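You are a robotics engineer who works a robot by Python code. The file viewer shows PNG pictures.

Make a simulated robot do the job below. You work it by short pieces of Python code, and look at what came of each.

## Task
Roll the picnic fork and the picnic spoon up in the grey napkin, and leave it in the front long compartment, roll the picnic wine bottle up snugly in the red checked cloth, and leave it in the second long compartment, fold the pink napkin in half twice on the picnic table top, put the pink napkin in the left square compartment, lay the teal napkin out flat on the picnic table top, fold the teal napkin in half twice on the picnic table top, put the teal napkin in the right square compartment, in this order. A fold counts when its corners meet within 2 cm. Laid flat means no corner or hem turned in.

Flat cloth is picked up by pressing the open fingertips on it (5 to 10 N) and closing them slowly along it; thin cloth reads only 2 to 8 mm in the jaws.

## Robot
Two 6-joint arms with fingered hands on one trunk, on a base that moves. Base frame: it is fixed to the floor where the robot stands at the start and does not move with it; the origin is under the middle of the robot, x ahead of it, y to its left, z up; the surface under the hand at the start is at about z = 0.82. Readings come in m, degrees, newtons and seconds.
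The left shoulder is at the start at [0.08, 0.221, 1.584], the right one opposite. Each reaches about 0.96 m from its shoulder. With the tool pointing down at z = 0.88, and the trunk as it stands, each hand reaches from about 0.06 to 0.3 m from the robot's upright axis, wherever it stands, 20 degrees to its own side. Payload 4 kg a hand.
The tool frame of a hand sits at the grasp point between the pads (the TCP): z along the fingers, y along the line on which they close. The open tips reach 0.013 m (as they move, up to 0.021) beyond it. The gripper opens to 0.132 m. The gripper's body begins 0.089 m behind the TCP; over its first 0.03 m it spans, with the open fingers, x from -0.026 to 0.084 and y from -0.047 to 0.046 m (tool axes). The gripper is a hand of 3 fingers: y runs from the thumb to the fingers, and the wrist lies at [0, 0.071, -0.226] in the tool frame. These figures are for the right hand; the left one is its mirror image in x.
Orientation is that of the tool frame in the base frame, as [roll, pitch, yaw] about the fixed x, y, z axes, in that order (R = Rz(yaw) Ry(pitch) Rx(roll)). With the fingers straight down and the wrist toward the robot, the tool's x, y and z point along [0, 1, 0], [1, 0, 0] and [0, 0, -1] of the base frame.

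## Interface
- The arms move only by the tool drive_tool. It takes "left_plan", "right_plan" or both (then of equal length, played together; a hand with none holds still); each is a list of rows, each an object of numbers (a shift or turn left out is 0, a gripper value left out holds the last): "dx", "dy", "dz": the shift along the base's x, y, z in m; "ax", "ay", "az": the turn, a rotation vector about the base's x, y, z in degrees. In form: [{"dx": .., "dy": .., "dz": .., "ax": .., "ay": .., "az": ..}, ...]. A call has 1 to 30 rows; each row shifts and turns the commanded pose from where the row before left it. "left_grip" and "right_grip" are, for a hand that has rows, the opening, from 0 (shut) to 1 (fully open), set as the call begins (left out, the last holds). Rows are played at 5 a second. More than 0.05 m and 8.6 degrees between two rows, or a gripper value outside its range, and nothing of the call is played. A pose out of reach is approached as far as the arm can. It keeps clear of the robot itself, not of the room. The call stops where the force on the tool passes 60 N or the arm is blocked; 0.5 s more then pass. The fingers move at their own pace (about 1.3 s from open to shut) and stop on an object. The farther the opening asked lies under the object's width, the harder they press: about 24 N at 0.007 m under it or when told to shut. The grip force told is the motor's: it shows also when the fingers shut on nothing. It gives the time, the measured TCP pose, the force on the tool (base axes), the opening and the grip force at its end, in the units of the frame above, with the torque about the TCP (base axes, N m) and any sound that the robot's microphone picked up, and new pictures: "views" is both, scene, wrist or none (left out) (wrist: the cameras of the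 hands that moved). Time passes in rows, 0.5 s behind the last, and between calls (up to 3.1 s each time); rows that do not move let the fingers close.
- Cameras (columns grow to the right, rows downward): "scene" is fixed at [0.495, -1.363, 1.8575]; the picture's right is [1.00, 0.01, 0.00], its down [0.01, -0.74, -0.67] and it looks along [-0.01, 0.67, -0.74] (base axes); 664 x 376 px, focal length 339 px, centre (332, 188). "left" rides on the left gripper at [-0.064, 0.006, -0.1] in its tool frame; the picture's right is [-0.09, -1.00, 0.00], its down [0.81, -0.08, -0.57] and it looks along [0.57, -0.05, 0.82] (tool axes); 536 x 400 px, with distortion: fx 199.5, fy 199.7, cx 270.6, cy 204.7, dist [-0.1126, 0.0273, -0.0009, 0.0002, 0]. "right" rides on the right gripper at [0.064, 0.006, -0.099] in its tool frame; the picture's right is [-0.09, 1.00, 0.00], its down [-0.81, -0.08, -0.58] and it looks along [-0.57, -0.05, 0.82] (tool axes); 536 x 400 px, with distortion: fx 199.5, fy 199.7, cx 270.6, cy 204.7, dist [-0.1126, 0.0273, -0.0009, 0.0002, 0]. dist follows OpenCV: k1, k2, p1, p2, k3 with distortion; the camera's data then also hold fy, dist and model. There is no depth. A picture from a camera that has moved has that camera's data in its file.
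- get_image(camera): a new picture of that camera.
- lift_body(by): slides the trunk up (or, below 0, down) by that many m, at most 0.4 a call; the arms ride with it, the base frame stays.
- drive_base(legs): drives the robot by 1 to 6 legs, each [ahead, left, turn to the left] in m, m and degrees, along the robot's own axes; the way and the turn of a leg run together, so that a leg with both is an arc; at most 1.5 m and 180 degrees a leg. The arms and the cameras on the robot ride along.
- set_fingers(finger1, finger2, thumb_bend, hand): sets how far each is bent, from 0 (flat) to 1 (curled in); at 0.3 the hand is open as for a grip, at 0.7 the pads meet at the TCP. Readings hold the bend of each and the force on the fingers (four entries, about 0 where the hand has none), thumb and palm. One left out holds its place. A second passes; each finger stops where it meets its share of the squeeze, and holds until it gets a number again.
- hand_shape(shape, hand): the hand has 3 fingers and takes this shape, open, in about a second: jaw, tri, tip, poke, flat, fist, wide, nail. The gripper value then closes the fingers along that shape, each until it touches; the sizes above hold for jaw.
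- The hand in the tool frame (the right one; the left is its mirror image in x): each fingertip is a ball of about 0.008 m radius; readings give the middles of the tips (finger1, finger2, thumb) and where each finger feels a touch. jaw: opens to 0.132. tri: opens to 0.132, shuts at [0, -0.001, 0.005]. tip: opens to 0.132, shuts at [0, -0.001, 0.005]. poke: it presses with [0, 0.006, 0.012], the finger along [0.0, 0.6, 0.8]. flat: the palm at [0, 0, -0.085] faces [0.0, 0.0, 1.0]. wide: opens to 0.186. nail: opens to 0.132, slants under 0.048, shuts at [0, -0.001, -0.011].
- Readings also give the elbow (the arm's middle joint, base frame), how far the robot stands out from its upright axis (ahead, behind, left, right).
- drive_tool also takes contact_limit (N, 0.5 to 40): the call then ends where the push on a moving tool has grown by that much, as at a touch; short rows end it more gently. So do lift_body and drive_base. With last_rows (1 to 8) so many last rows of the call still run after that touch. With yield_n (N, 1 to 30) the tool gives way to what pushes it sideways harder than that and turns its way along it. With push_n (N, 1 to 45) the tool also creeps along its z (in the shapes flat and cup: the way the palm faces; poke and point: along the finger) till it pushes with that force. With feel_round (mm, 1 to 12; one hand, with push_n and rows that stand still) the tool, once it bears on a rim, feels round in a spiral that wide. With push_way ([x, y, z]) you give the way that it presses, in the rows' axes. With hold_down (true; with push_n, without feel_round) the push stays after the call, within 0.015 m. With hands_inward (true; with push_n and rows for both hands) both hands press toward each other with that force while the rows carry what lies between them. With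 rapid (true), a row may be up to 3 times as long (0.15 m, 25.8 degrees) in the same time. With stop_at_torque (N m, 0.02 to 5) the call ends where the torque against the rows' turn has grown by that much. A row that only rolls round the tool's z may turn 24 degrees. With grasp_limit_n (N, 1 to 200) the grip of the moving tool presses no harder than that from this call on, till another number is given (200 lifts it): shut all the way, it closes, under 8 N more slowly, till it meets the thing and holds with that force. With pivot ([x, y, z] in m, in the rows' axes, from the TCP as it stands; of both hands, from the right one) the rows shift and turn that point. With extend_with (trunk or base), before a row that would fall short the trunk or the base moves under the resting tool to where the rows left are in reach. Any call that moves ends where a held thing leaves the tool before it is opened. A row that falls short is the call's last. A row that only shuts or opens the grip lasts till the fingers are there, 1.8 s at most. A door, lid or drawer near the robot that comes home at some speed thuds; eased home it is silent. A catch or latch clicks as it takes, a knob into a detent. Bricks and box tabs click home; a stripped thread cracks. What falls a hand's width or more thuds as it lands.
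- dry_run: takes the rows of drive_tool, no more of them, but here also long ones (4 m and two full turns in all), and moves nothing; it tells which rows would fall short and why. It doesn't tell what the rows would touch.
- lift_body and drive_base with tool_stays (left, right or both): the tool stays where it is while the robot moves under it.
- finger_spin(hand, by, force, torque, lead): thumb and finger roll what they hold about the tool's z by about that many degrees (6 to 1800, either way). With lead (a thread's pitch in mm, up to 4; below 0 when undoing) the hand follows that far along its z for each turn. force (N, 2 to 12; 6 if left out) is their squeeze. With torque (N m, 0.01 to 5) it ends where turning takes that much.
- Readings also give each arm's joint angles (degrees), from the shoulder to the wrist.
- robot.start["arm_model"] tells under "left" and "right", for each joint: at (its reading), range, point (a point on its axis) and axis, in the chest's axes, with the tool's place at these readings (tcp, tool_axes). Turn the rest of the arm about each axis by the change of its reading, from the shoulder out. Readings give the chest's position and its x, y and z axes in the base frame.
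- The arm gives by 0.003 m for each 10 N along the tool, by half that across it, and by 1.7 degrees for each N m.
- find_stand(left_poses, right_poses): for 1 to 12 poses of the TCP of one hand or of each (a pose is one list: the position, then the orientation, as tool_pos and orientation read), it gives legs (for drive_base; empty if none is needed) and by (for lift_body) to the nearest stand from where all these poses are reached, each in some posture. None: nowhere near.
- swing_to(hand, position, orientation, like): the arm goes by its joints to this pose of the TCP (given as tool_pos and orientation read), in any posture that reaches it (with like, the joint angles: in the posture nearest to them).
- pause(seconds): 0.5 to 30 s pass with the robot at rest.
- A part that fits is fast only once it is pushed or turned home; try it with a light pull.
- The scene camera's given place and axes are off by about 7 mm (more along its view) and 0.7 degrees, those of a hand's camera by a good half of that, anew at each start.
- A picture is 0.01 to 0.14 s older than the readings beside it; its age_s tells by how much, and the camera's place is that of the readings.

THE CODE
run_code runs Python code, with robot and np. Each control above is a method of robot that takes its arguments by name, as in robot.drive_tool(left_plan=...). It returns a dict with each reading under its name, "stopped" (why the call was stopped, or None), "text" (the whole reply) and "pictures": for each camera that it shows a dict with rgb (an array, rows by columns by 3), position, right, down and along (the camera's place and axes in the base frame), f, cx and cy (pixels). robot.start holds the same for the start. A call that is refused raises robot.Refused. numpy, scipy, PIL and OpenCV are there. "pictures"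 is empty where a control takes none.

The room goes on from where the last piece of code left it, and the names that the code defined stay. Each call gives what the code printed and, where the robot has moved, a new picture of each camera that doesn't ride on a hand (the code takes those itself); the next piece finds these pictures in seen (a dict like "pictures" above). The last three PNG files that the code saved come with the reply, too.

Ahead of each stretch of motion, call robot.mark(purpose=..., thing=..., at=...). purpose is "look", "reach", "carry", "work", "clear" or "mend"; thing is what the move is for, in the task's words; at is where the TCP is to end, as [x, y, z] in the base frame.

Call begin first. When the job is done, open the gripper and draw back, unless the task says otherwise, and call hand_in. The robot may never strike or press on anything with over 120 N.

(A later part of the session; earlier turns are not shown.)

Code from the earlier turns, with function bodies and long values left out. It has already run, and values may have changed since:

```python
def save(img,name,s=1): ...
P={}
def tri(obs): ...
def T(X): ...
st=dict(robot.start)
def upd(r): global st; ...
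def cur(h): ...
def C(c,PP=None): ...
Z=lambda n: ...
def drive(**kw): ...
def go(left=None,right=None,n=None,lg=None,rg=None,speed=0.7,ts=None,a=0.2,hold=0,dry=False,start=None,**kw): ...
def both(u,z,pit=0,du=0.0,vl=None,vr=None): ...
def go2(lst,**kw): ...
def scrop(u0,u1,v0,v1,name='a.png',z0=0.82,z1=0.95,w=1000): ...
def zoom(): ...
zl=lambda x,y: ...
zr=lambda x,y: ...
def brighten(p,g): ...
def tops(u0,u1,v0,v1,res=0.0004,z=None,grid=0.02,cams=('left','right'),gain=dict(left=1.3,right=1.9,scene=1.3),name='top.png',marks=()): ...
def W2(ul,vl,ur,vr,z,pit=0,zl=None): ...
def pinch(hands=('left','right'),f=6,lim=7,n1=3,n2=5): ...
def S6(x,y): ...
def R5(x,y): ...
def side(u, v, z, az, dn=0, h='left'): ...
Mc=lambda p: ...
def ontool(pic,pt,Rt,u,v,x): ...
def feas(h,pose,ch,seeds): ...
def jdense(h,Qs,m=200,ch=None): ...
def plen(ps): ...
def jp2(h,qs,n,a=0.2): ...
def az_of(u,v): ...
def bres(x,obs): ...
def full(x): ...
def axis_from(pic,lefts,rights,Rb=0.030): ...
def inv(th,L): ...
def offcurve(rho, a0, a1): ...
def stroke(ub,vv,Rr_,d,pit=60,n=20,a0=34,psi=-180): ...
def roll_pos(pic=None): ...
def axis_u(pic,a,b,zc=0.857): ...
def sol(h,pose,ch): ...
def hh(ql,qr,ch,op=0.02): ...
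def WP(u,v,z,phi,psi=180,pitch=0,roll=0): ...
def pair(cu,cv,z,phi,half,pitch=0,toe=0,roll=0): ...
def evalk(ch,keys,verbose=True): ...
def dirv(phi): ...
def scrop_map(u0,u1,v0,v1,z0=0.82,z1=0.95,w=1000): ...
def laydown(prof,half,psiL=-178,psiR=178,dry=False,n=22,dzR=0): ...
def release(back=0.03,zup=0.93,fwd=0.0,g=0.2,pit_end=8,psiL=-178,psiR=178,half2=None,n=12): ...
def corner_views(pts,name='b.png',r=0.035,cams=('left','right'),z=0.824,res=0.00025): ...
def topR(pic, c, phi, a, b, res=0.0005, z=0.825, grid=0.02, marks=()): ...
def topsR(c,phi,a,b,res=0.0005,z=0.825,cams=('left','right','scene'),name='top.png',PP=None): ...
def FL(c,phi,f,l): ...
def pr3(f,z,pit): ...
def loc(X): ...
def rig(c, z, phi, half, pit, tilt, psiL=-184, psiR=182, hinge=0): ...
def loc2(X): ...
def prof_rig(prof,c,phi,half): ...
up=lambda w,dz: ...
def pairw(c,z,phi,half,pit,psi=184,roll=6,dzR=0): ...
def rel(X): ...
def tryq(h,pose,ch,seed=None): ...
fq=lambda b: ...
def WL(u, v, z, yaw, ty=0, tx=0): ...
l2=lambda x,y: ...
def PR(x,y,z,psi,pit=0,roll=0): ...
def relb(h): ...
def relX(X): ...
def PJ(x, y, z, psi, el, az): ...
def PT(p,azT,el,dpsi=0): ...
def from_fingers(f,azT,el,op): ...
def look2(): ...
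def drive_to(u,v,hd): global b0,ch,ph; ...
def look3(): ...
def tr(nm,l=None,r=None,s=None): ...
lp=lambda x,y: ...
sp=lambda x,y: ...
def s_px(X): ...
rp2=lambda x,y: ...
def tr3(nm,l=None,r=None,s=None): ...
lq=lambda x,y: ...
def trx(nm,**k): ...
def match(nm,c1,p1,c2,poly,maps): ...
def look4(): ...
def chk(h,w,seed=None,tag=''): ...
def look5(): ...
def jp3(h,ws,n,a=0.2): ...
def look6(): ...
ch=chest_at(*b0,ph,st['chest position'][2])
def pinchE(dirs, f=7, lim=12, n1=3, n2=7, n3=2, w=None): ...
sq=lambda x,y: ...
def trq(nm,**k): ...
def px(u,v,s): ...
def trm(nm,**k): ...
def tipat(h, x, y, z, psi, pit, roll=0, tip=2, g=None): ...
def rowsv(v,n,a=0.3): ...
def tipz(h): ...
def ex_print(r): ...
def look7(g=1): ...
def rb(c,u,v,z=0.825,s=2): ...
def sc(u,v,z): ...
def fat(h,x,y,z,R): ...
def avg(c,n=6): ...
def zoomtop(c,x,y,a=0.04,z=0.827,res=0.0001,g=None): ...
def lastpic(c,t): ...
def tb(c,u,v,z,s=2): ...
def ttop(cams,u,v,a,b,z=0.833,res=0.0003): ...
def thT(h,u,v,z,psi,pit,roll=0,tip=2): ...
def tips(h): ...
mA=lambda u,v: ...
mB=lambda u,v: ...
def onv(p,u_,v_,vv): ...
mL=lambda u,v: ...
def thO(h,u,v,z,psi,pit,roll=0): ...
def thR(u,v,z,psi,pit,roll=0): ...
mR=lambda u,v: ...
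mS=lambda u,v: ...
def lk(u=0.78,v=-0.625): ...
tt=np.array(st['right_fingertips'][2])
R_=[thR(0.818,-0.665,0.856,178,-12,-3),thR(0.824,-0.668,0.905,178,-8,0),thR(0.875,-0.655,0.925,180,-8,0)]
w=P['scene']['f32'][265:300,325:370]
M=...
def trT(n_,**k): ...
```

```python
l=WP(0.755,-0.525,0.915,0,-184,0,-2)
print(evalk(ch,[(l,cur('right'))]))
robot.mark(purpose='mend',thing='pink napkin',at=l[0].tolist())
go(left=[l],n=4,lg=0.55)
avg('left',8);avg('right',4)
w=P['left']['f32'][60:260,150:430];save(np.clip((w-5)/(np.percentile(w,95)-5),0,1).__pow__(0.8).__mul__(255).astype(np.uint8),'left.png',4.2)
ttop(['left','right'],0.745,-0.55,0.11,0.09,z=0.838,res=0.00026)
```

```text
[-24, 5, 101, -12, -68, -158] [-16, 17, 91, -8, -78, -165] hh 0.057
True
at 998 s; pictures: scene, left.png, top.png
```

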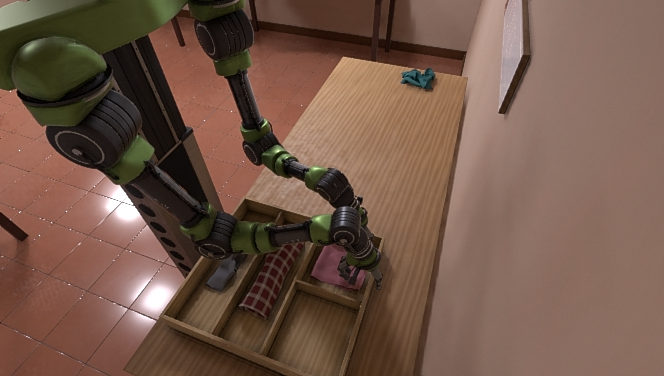

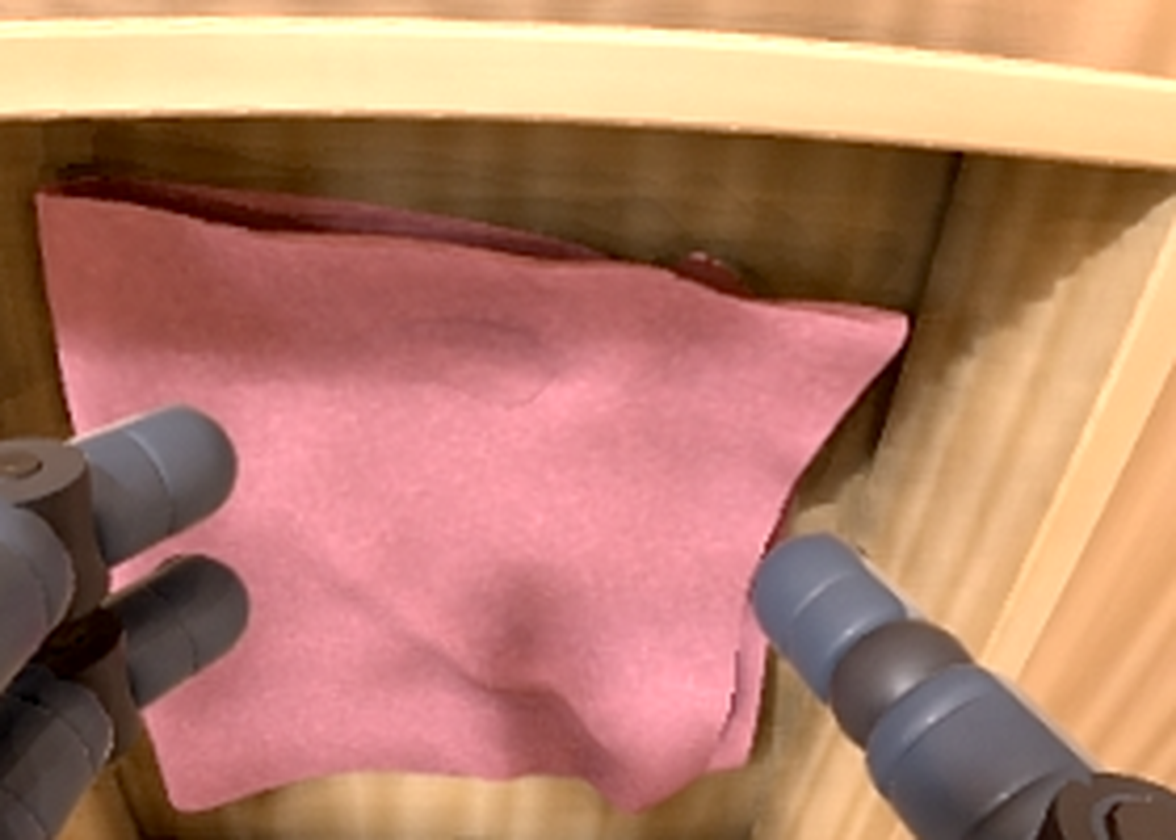

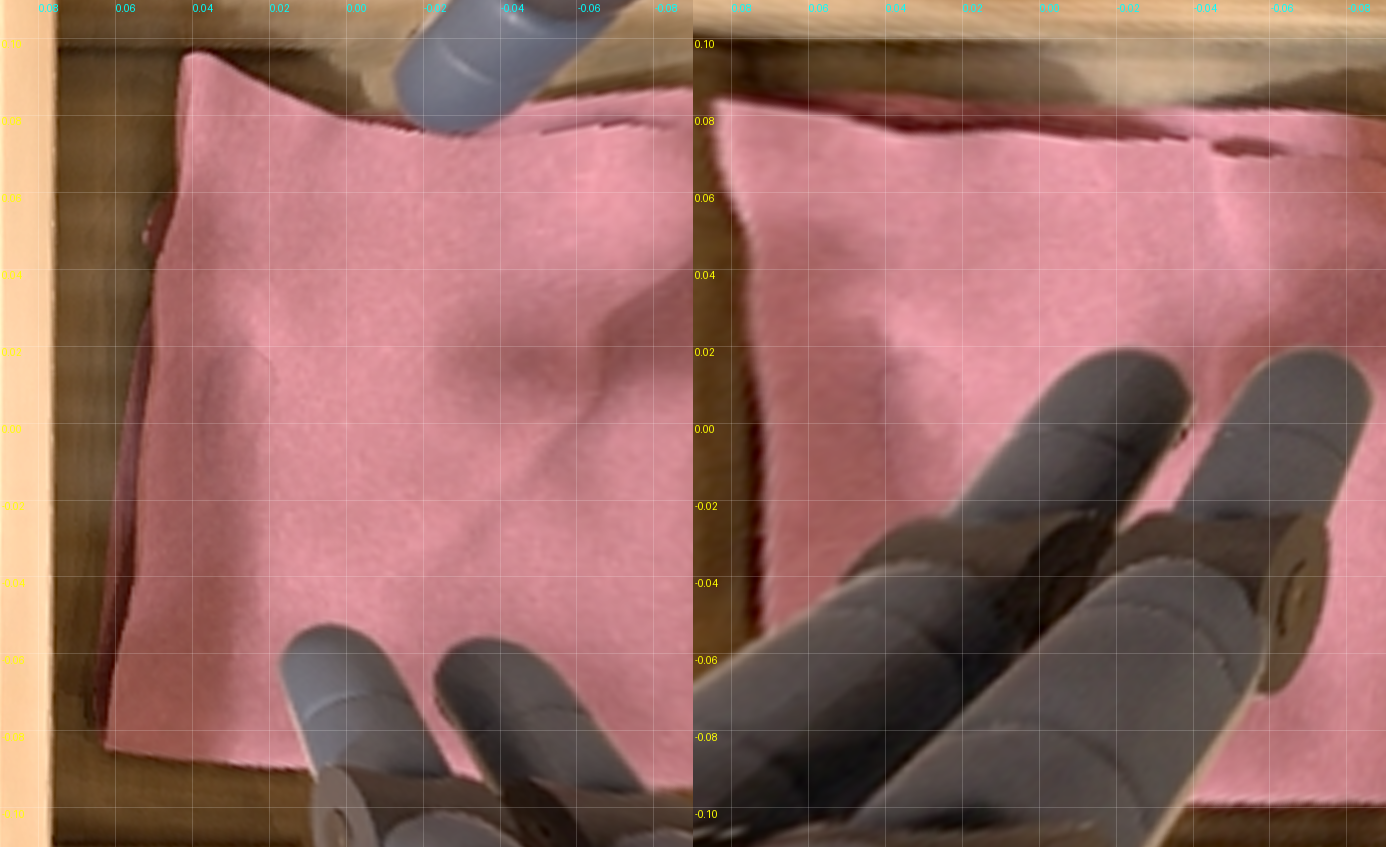

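```python
lk()
print(st['text'][:1500])
print(tips('right'), tt)
```

```text
t: 997.6
left_tool_pos: [0.5435, -0.741, 0.9164]
left_orientation: [-179.9, -1.8, -112.6]
left_force: [0.2, 0.3, 0.0]
left_ft_torque: [-0.04, 0.0, 0.0]
left_opening: 0.0717
left_grip_force: 0.0
left_shape: jaw
left_bend: [0.48, 0.48, 0.48]
left_finger forces: [0.0, 0.0, 0.0, 0.0, 0.0, 0.0]
left_fingertips: [[-0.013, 0.0436, 0.0047], [0.0122, 0.0437, 0.0046], [0.0007, -0.045, 0.0039]]
left_joint angles: [-23.9, 4.4, 0.0, 102.7, -12.7, -68.8, -158.2]
left_elbow: [0.231, -0.4732, 1.0788]
right_tool_pos: [0.5511, -0.8832, 0.939]
right_orientation: [171.2, 0.1, -109.2]
right_force: [0.2, -0.9, 0.6]
right_ft_torque: [-0.04, 0.0, 0.0]
right_opening: 0.0804
right_grip_force: 0.0
right_shape: fingers
right_bend: [0.61, 0.61, 0.32]
right_finger forces: [0.0, 0.1, 0.1, 0.0, 0.0, 0.0]
right_fingertips: [[0.0115, 0.0218, 0.006], [-0.0124, 0.0226, 0.0048], [0.0003, -0.0719, 0.0038]]
right_joint angles: [-16.3, 16.4, 0.0, 92.2, -8.4, -78.4, -164.4]
right_elbow: [0.1753, -0.8536, 1.1021]
left joints allow a turn about the tool's z of: [10.0, -80.0]
trunk travel left (down, up): [-0.703, 0.137]
robot x, y, heading: [0.0316, -0.6078, -19.3]
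stands out: [0.66, 0.29, 0.315, 0.31]
chest position: [0.0381, -0.6112, 1.4501]
chest axes: [[0.9432, -0.3322, -0.0023], [0.3322, 0.9432, 0.0001], [0.0022, -0.0008, 1.0]]
[array([ 0.785, -0.668,  0.936]), array([ 0.784, -0.644,  0.938]), array([ 0.878, -0.658,  0.924])] [ 0.001 -0.07   0.004]
at 998 s; pictures: right.png, a.png, top.png
```

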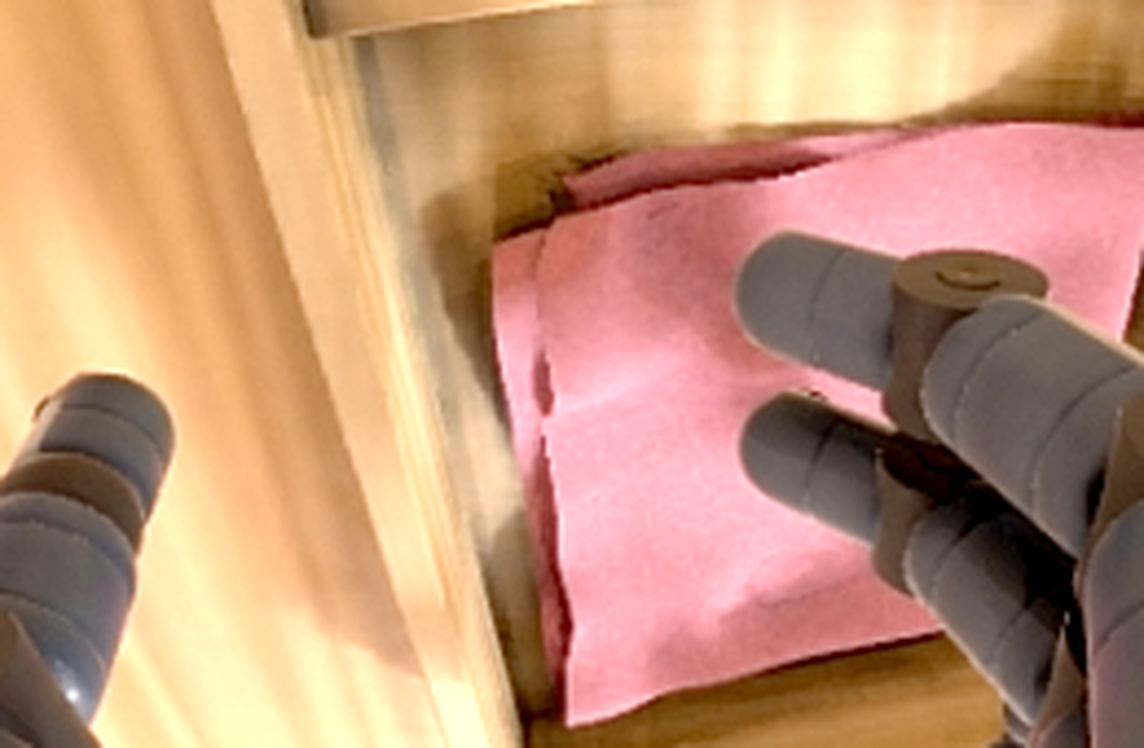

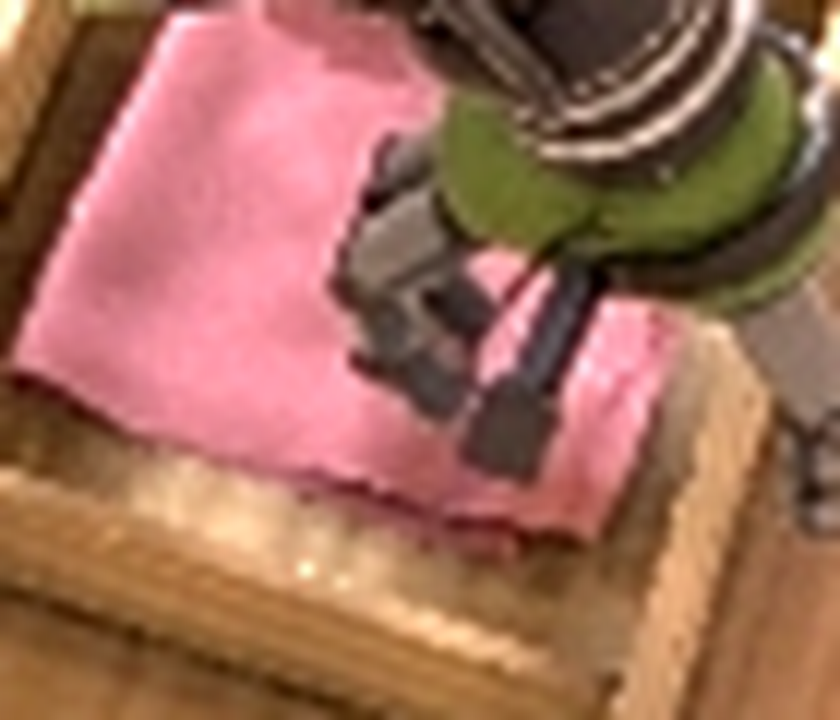

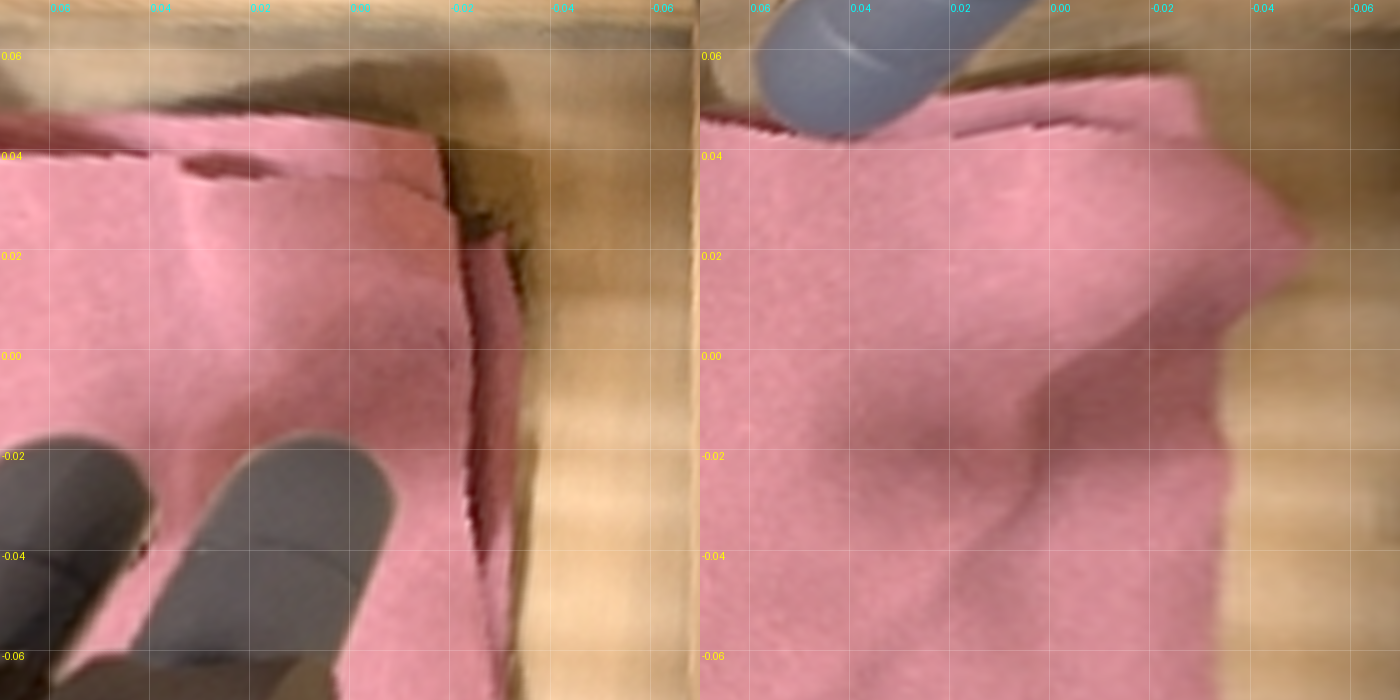

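```python
save(P['left']['rgb'],'left.png',2); save(P['right']['rgb'],'right.png',2); save(P['scene']['rgb'],'scene.png',2)
```

```text
at 998 s; pictures: left.png, right.png, scene.png
```

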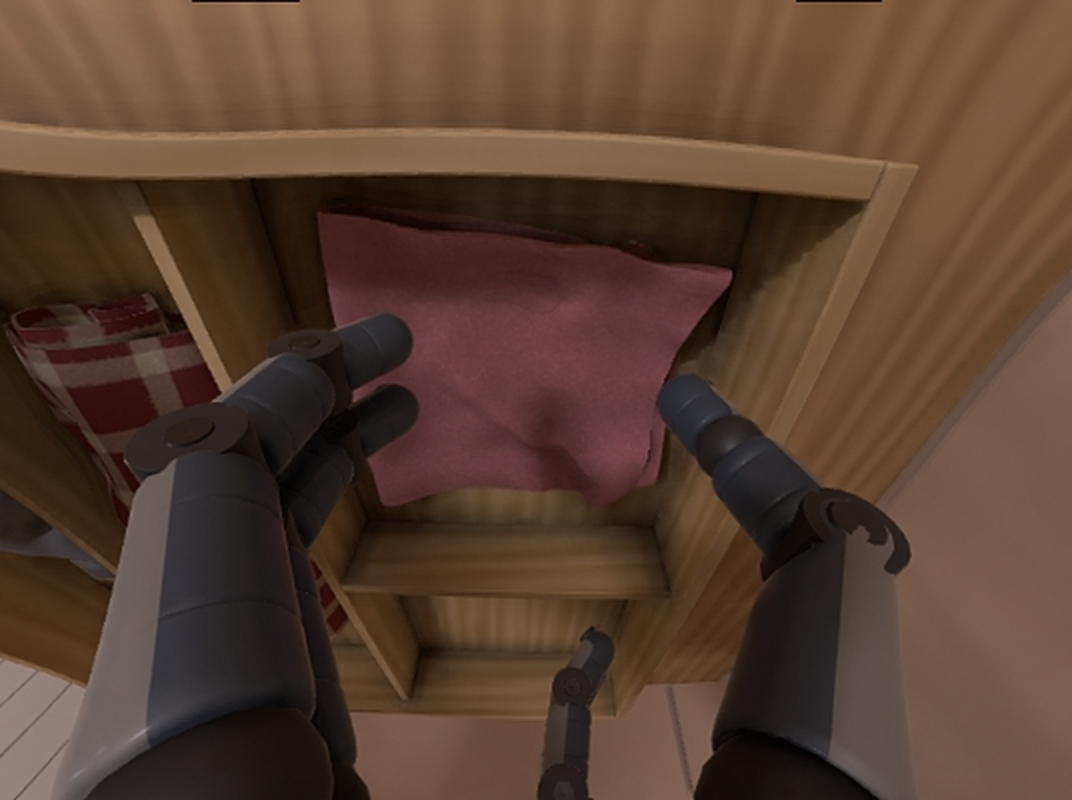

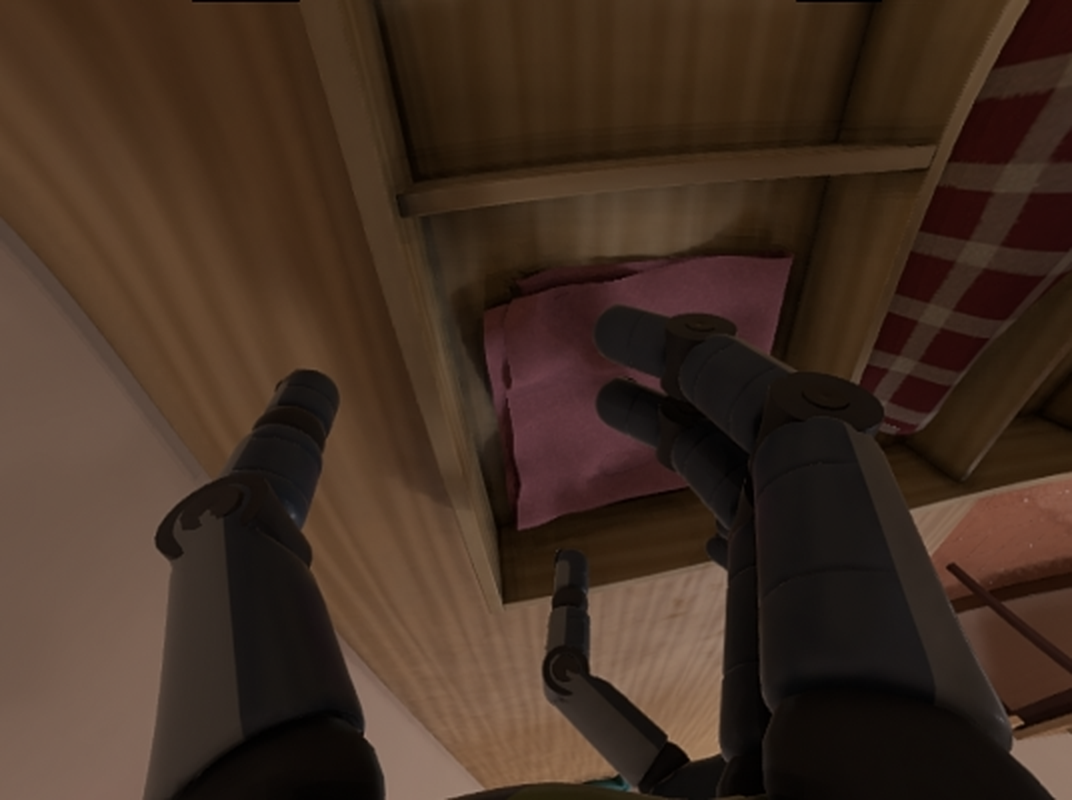

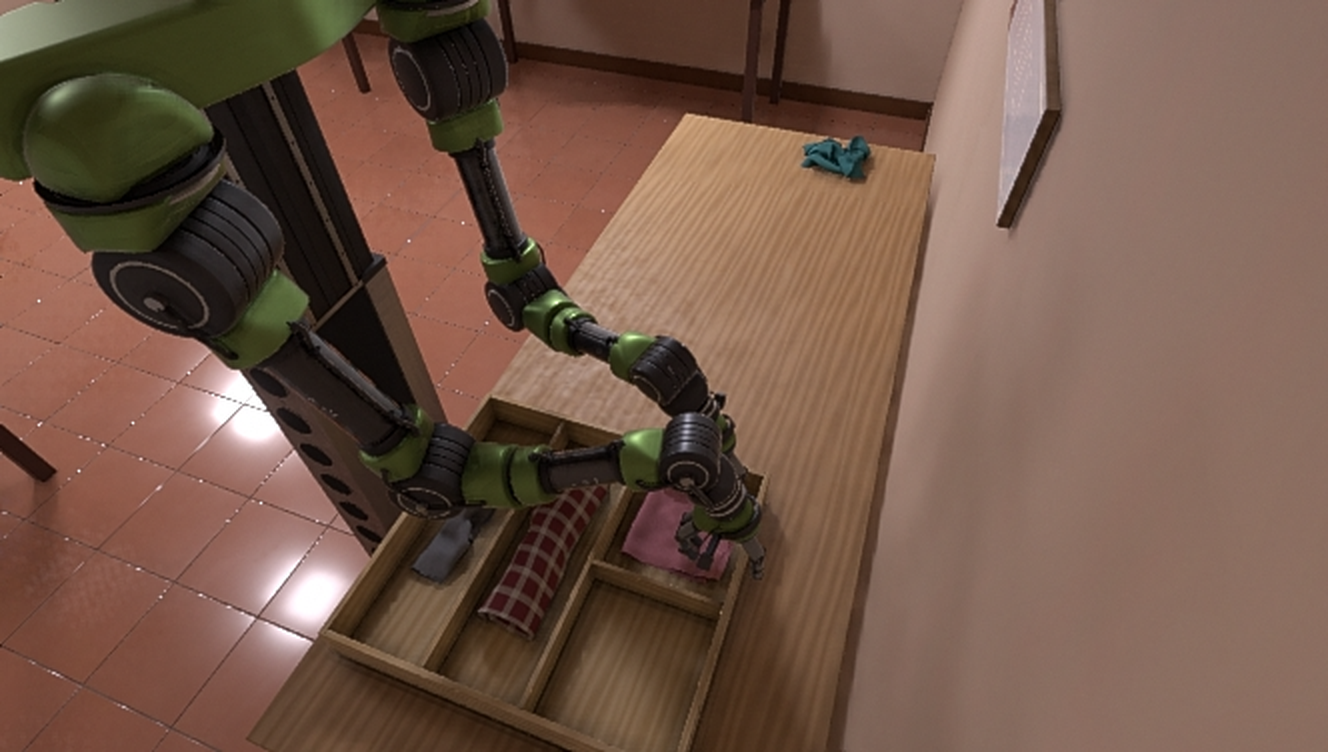

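```python
def crop(c,x0,y0,x1,y1,s=8,name='a.png',gam=0.8,PP=None):
    p=(PP or P)[c]; im=p.get('f32',p['rgb']).astype(float)[y0:y1,x0:x1]
    im=np.clip(im/np.percentile(im,99.3),0,1)**gam*255
    save(im.astype(np.uint8),name,s)
avg('left',8); avg('right',8); avg('scene',8)
crop('left',270,85,400,215,8,'a.png')
crop('right',225,200,315,280,11,'b.png')
```

```text
at 998 s; pictures: a.png, b.png
```

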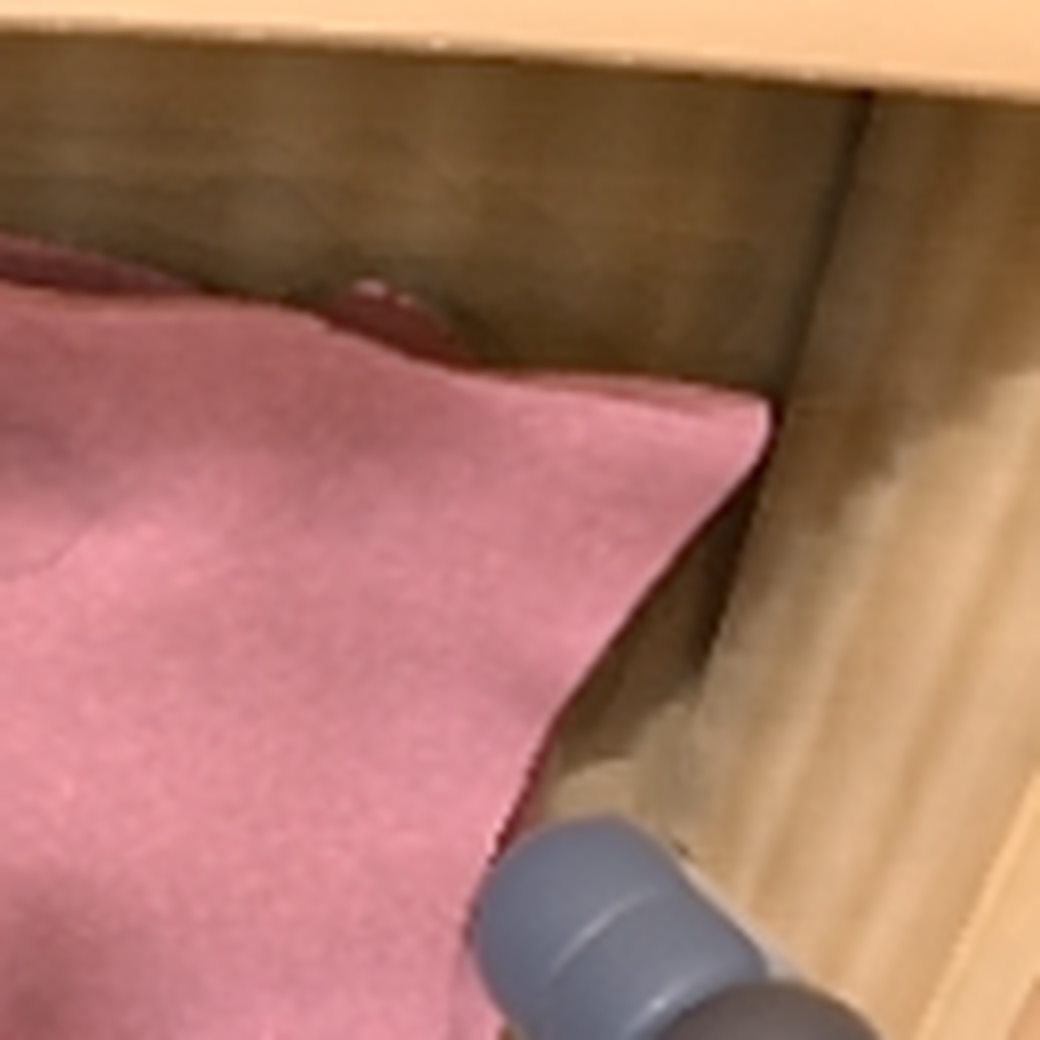

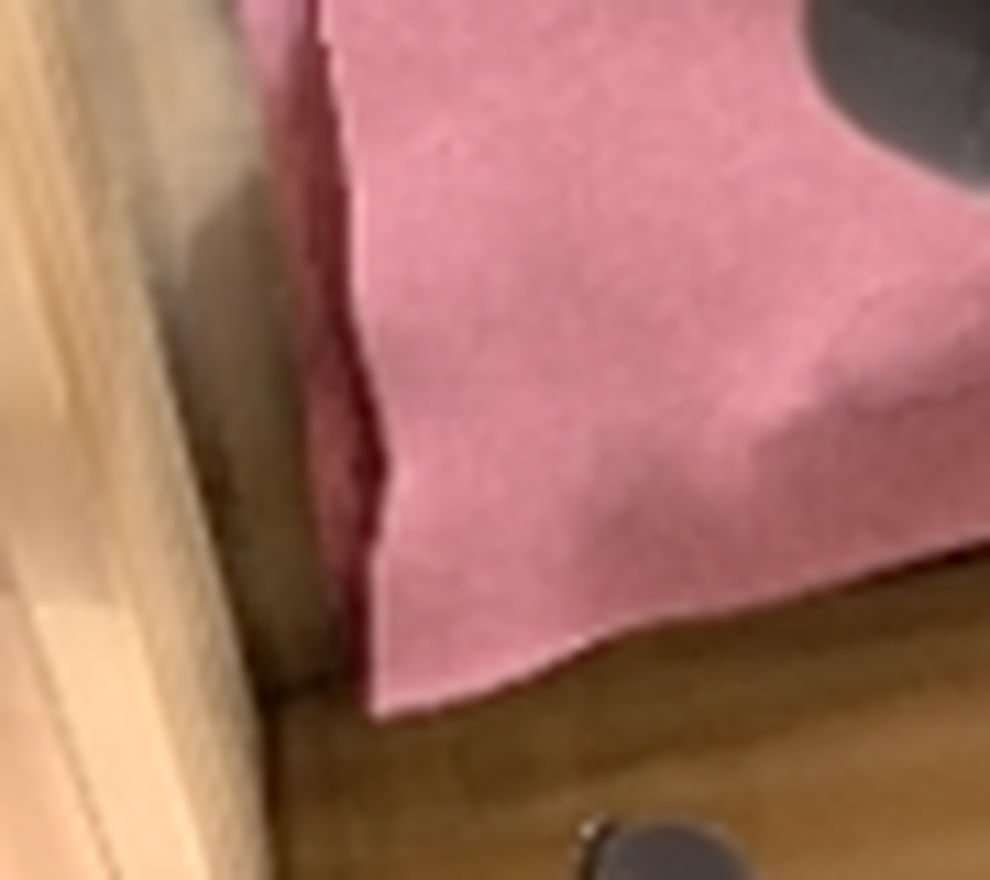

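```python
def thL(u,v,z,psi,pit,roll=0):
    p,R=WP(u,v,z,0,psi,pit,roll); return (p-R@np.array([-0.001,-0.071,0.004]),R)
w=thL(0.824,-0.507,0.843,-182,-4)
print(T(w[0]), T(thR(0.824,-0.507,0.843,-182,-4)[0]))
robot.mark(purpose='mend',thing='pink napkin',at=w[0].tolist())
upd(robot.set_fingers(finger1=0.61,finger2=0.61,thumb_bend=0.32,hand='left'))
go(left=[thL(0.824,-0.507,0.885,-182,-4),w],n=9)
print(tips('left'),st['left_force'],st['left_finger forces'])
avg('left',4); avg('right',4)
crop('left',200,70,420,270,5,'a.png'); crop('right',225,200,335,300,9,'b.png')
```

```text
[ 0.753 -0.506  0.852] [ 0.754 -0.504  0.852]
[array([ 0.732, -0.492,  0.85 ]), array([ 0.731, -0.516,  0.85 ]), array([ 0.826, -0.508,  0.844])] [-0.2, 0.4, -0.4] [0.1, 0.0, 0.0, 0.0, 0.1, 0.0]
at 1001 s; pictures: scene, a.png, b.png
```

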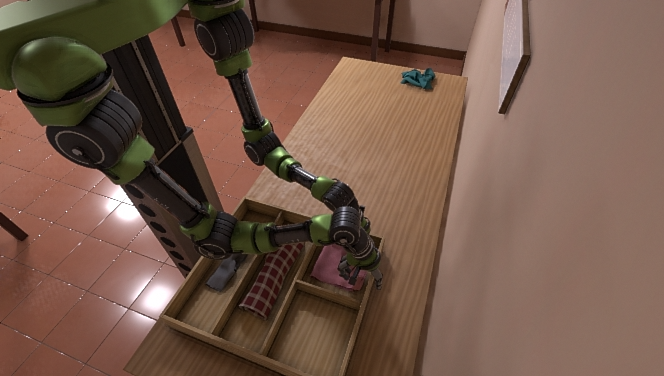

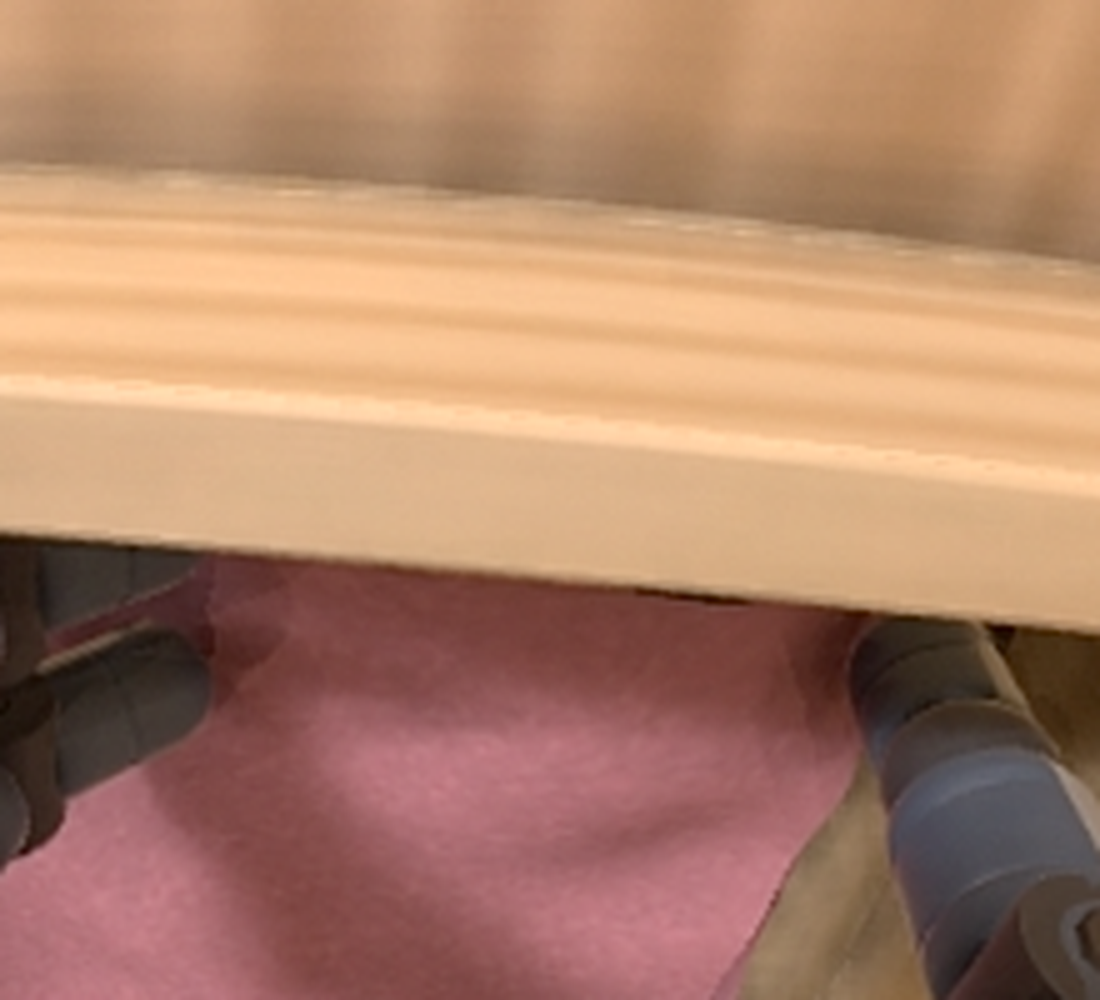

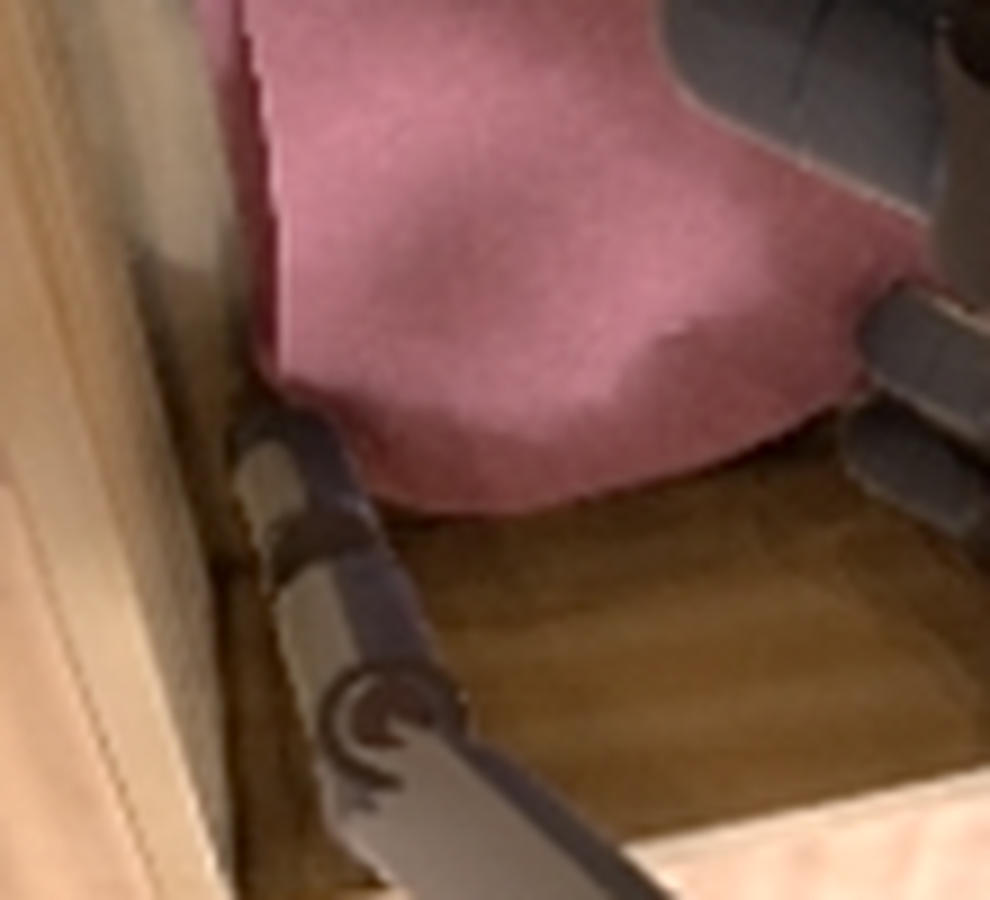

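```python
drive(left_plan=Z(3),push_n=5,hold_down=True)
print(tips('left'),st['left_force'],st['left_finger forces'])
upd(robot.set_fingers(thumb_bend=0.40,hand='left'))
print(tips('left'),st['left_force'],st['left_finger forces'])
avg('left',4); avg('right',4)
crop('left',200,130,420,300,5,'a.png'); crop('right',225,200,335,300,9,'b.png')
```

```text
[array([ 0.732, -0.491,  0.845]), array([ 0.731, -0.516,  0.845]), array([ 0.827, -0.507,  0.84 ])] [-1.6, 1.4, 3.0] [0.1, 0.1, 0.0, 0.0, 0.0, 0.0]
[array([ 0.731, -0.491,  0.844]), array([ 0.73 , -0.515,  0.844]), array([ 0.815, -0.506,  0.839])] [-0.3, -0.7, 1.0] [0.0, 0.1, 0.0, 0.0, 1.0, 0.1]
at 1004 s; pictures: scene, a.png, b.png
```

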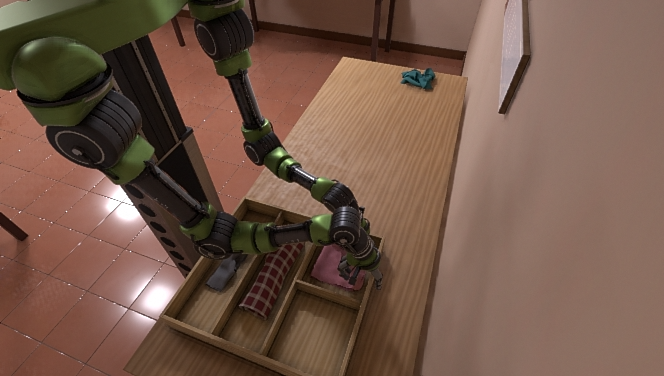

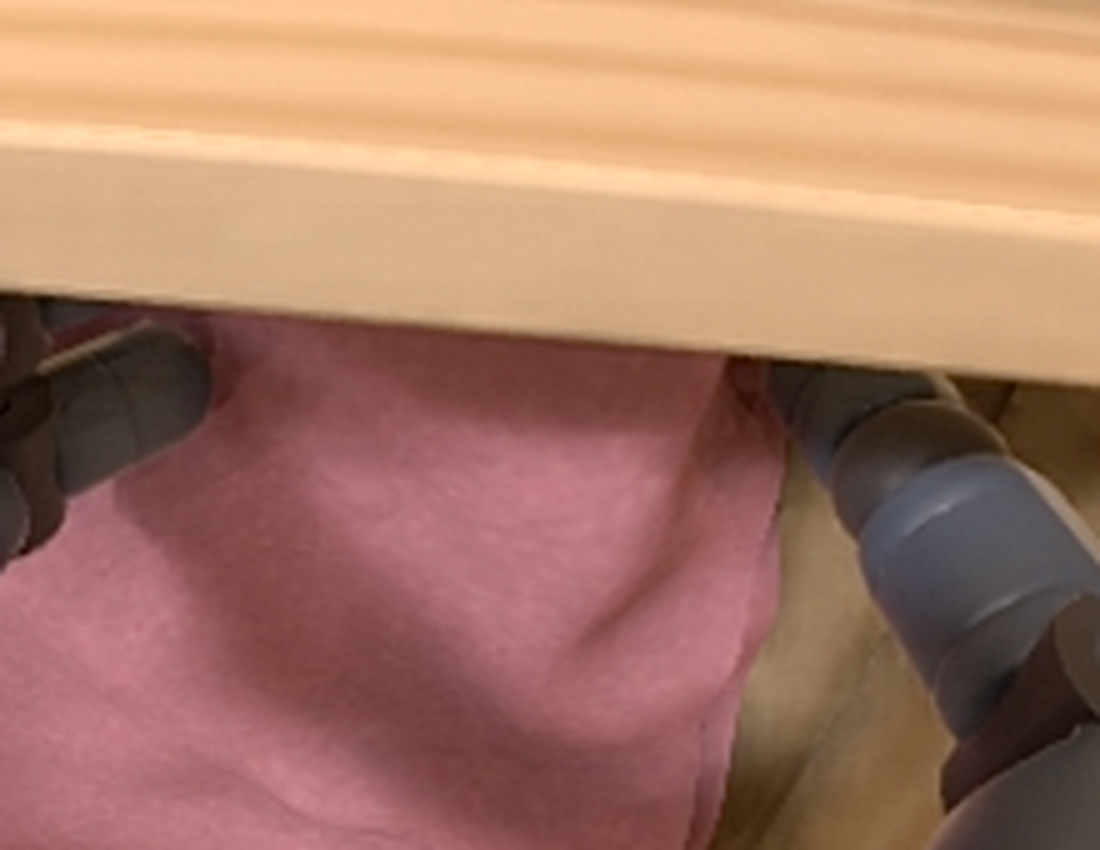

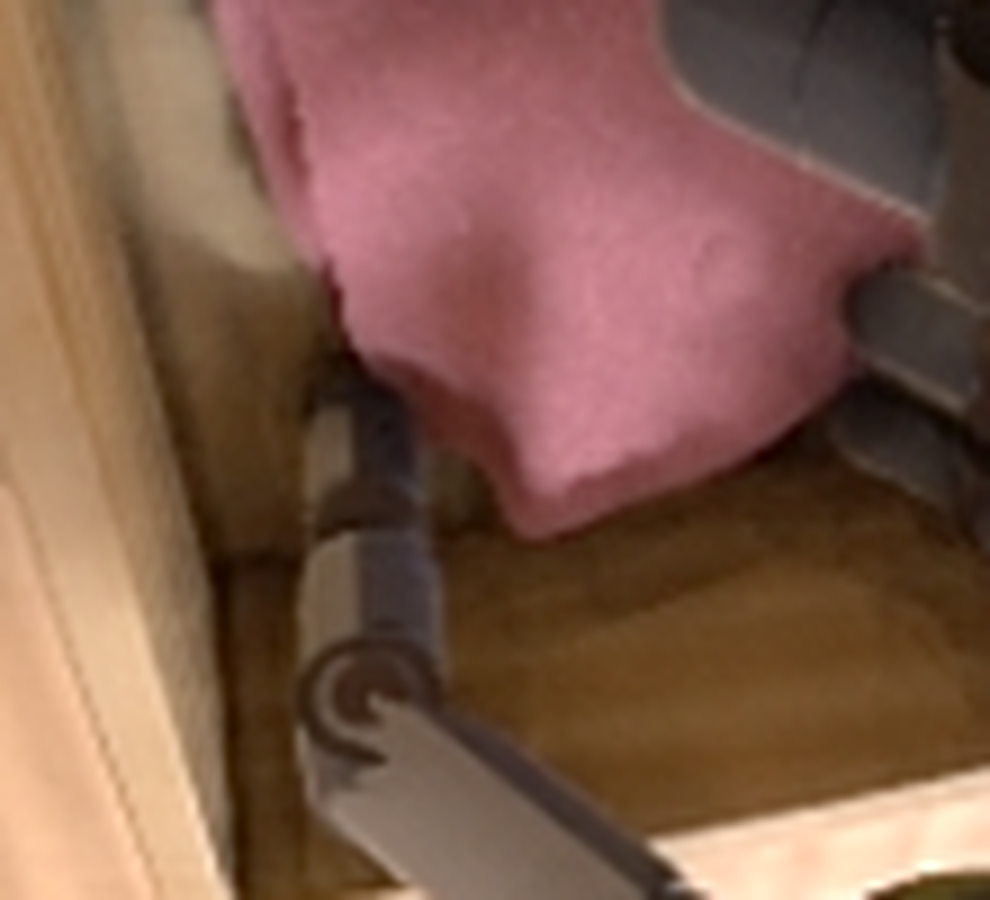

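```python
w=WP(0.755,-0.525,0.915,0,-184,-2)
robot.mark(purpose='clear',thing='pink napkin',at=w[0].tolist())
p,R=cur('left')
try:
    go(left=[(p+np.array([0,0,0.025]),R),w],n=9)
except RuntimeError as e: print(e)
print(tips('left'),st['left_force'])
avg('left',6); avg('right',6)
crop('left',200,70,420,270,5,'a.png'); crop('right',225,120,345,290,6,'b.png')
```

```text
STOPPED stopped in row 4 (left hand): the held thing left the tool; the commanded pose is now the measured one
stopped in row 4 (left hand): the held thing left the tool; the commanded pose is now the measured one
stopped: stopped in row 4 (left hand): the held thing left the tool; the commanded pose is now the measured one
[array([ 0.731, -0.492,  0.859]), array([ 0.73 , -0.516,  0.859]), array([ 0.812, -0.507,  0.854])] [0.4, 0.5, -0.4]
at 1005 s; pictures: scene, a.png, b.png
```

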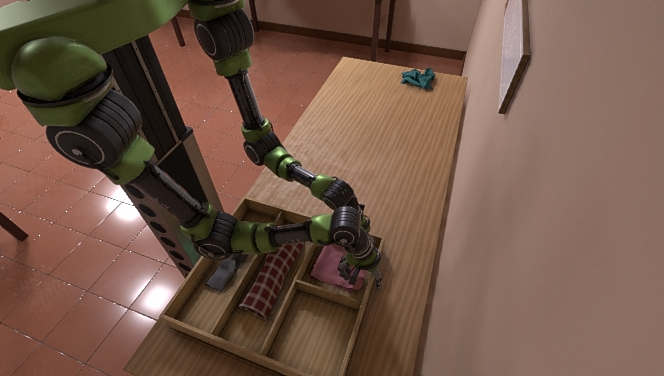

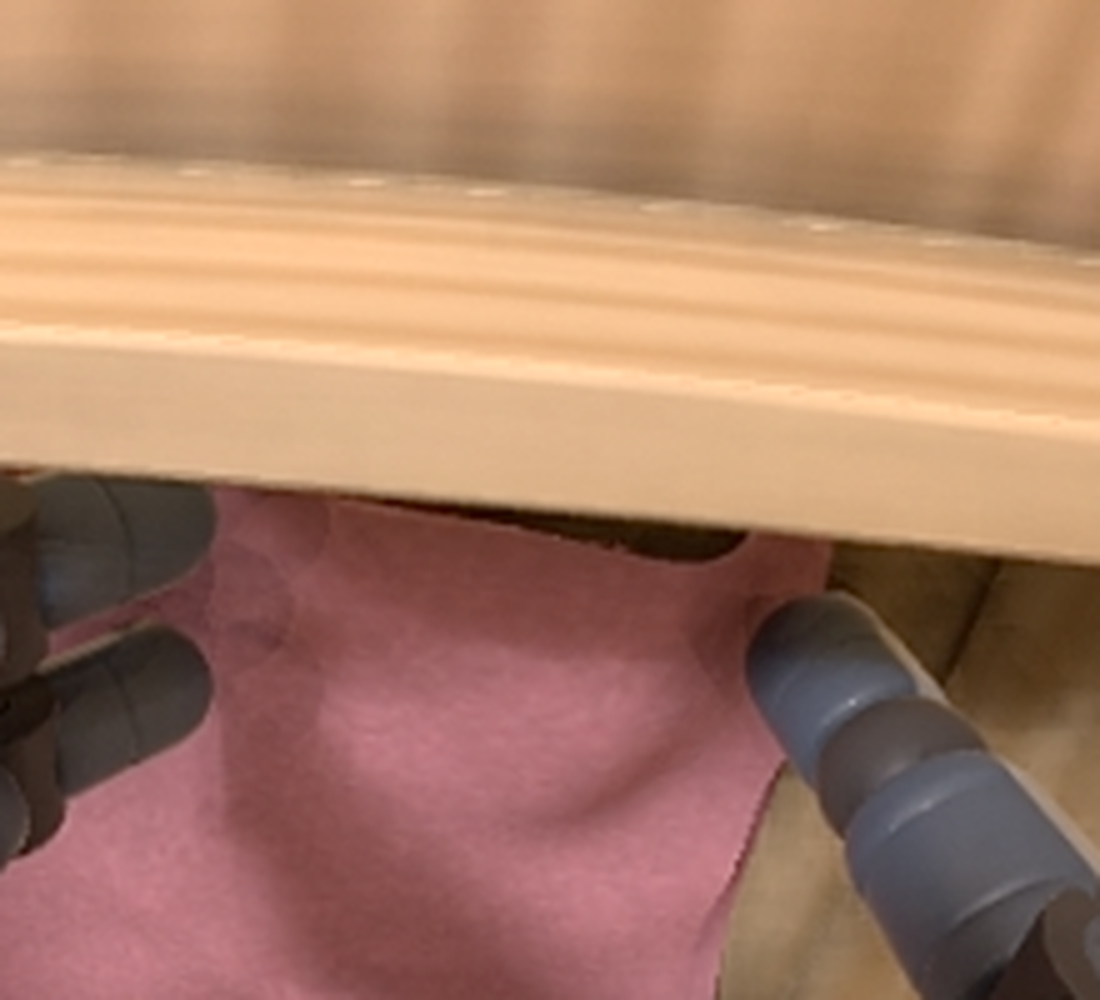

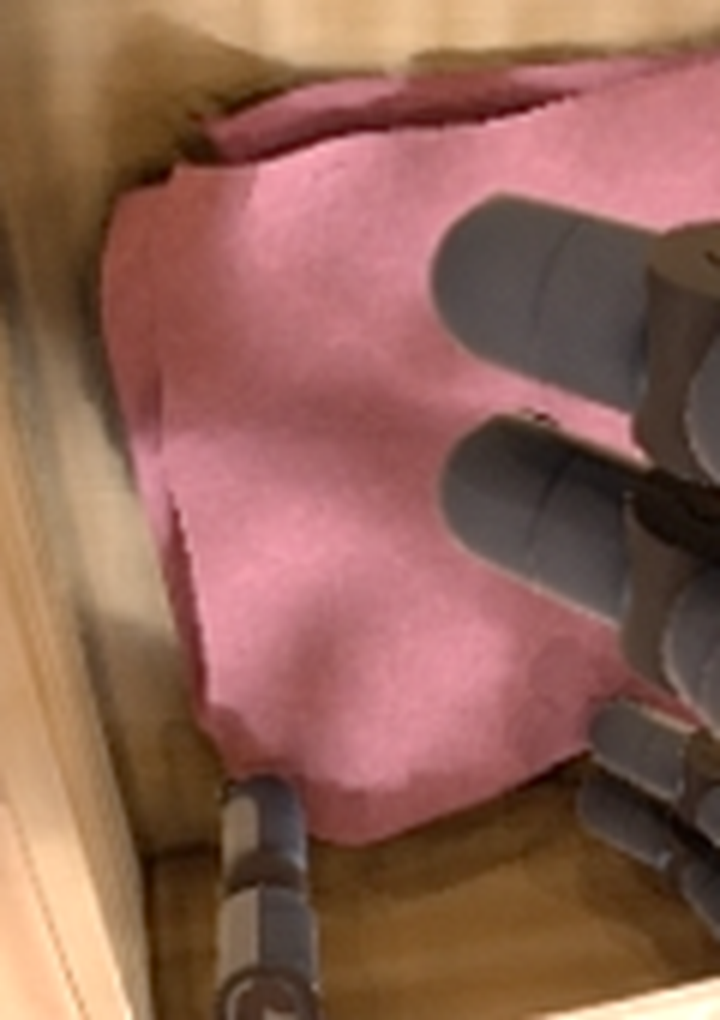

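```python
p,R=cur('left')
go(left=[(p+np.array([0,0,0.015]),R),w],n=6)
avg('left',6); avg('right',6)
crop('left',200,70,420,270,5,'a.png'); crop('right',225,120,345,290,6,'b.png')
```

```text
at 1007 s; pictures: scene, a.png, b.png
```

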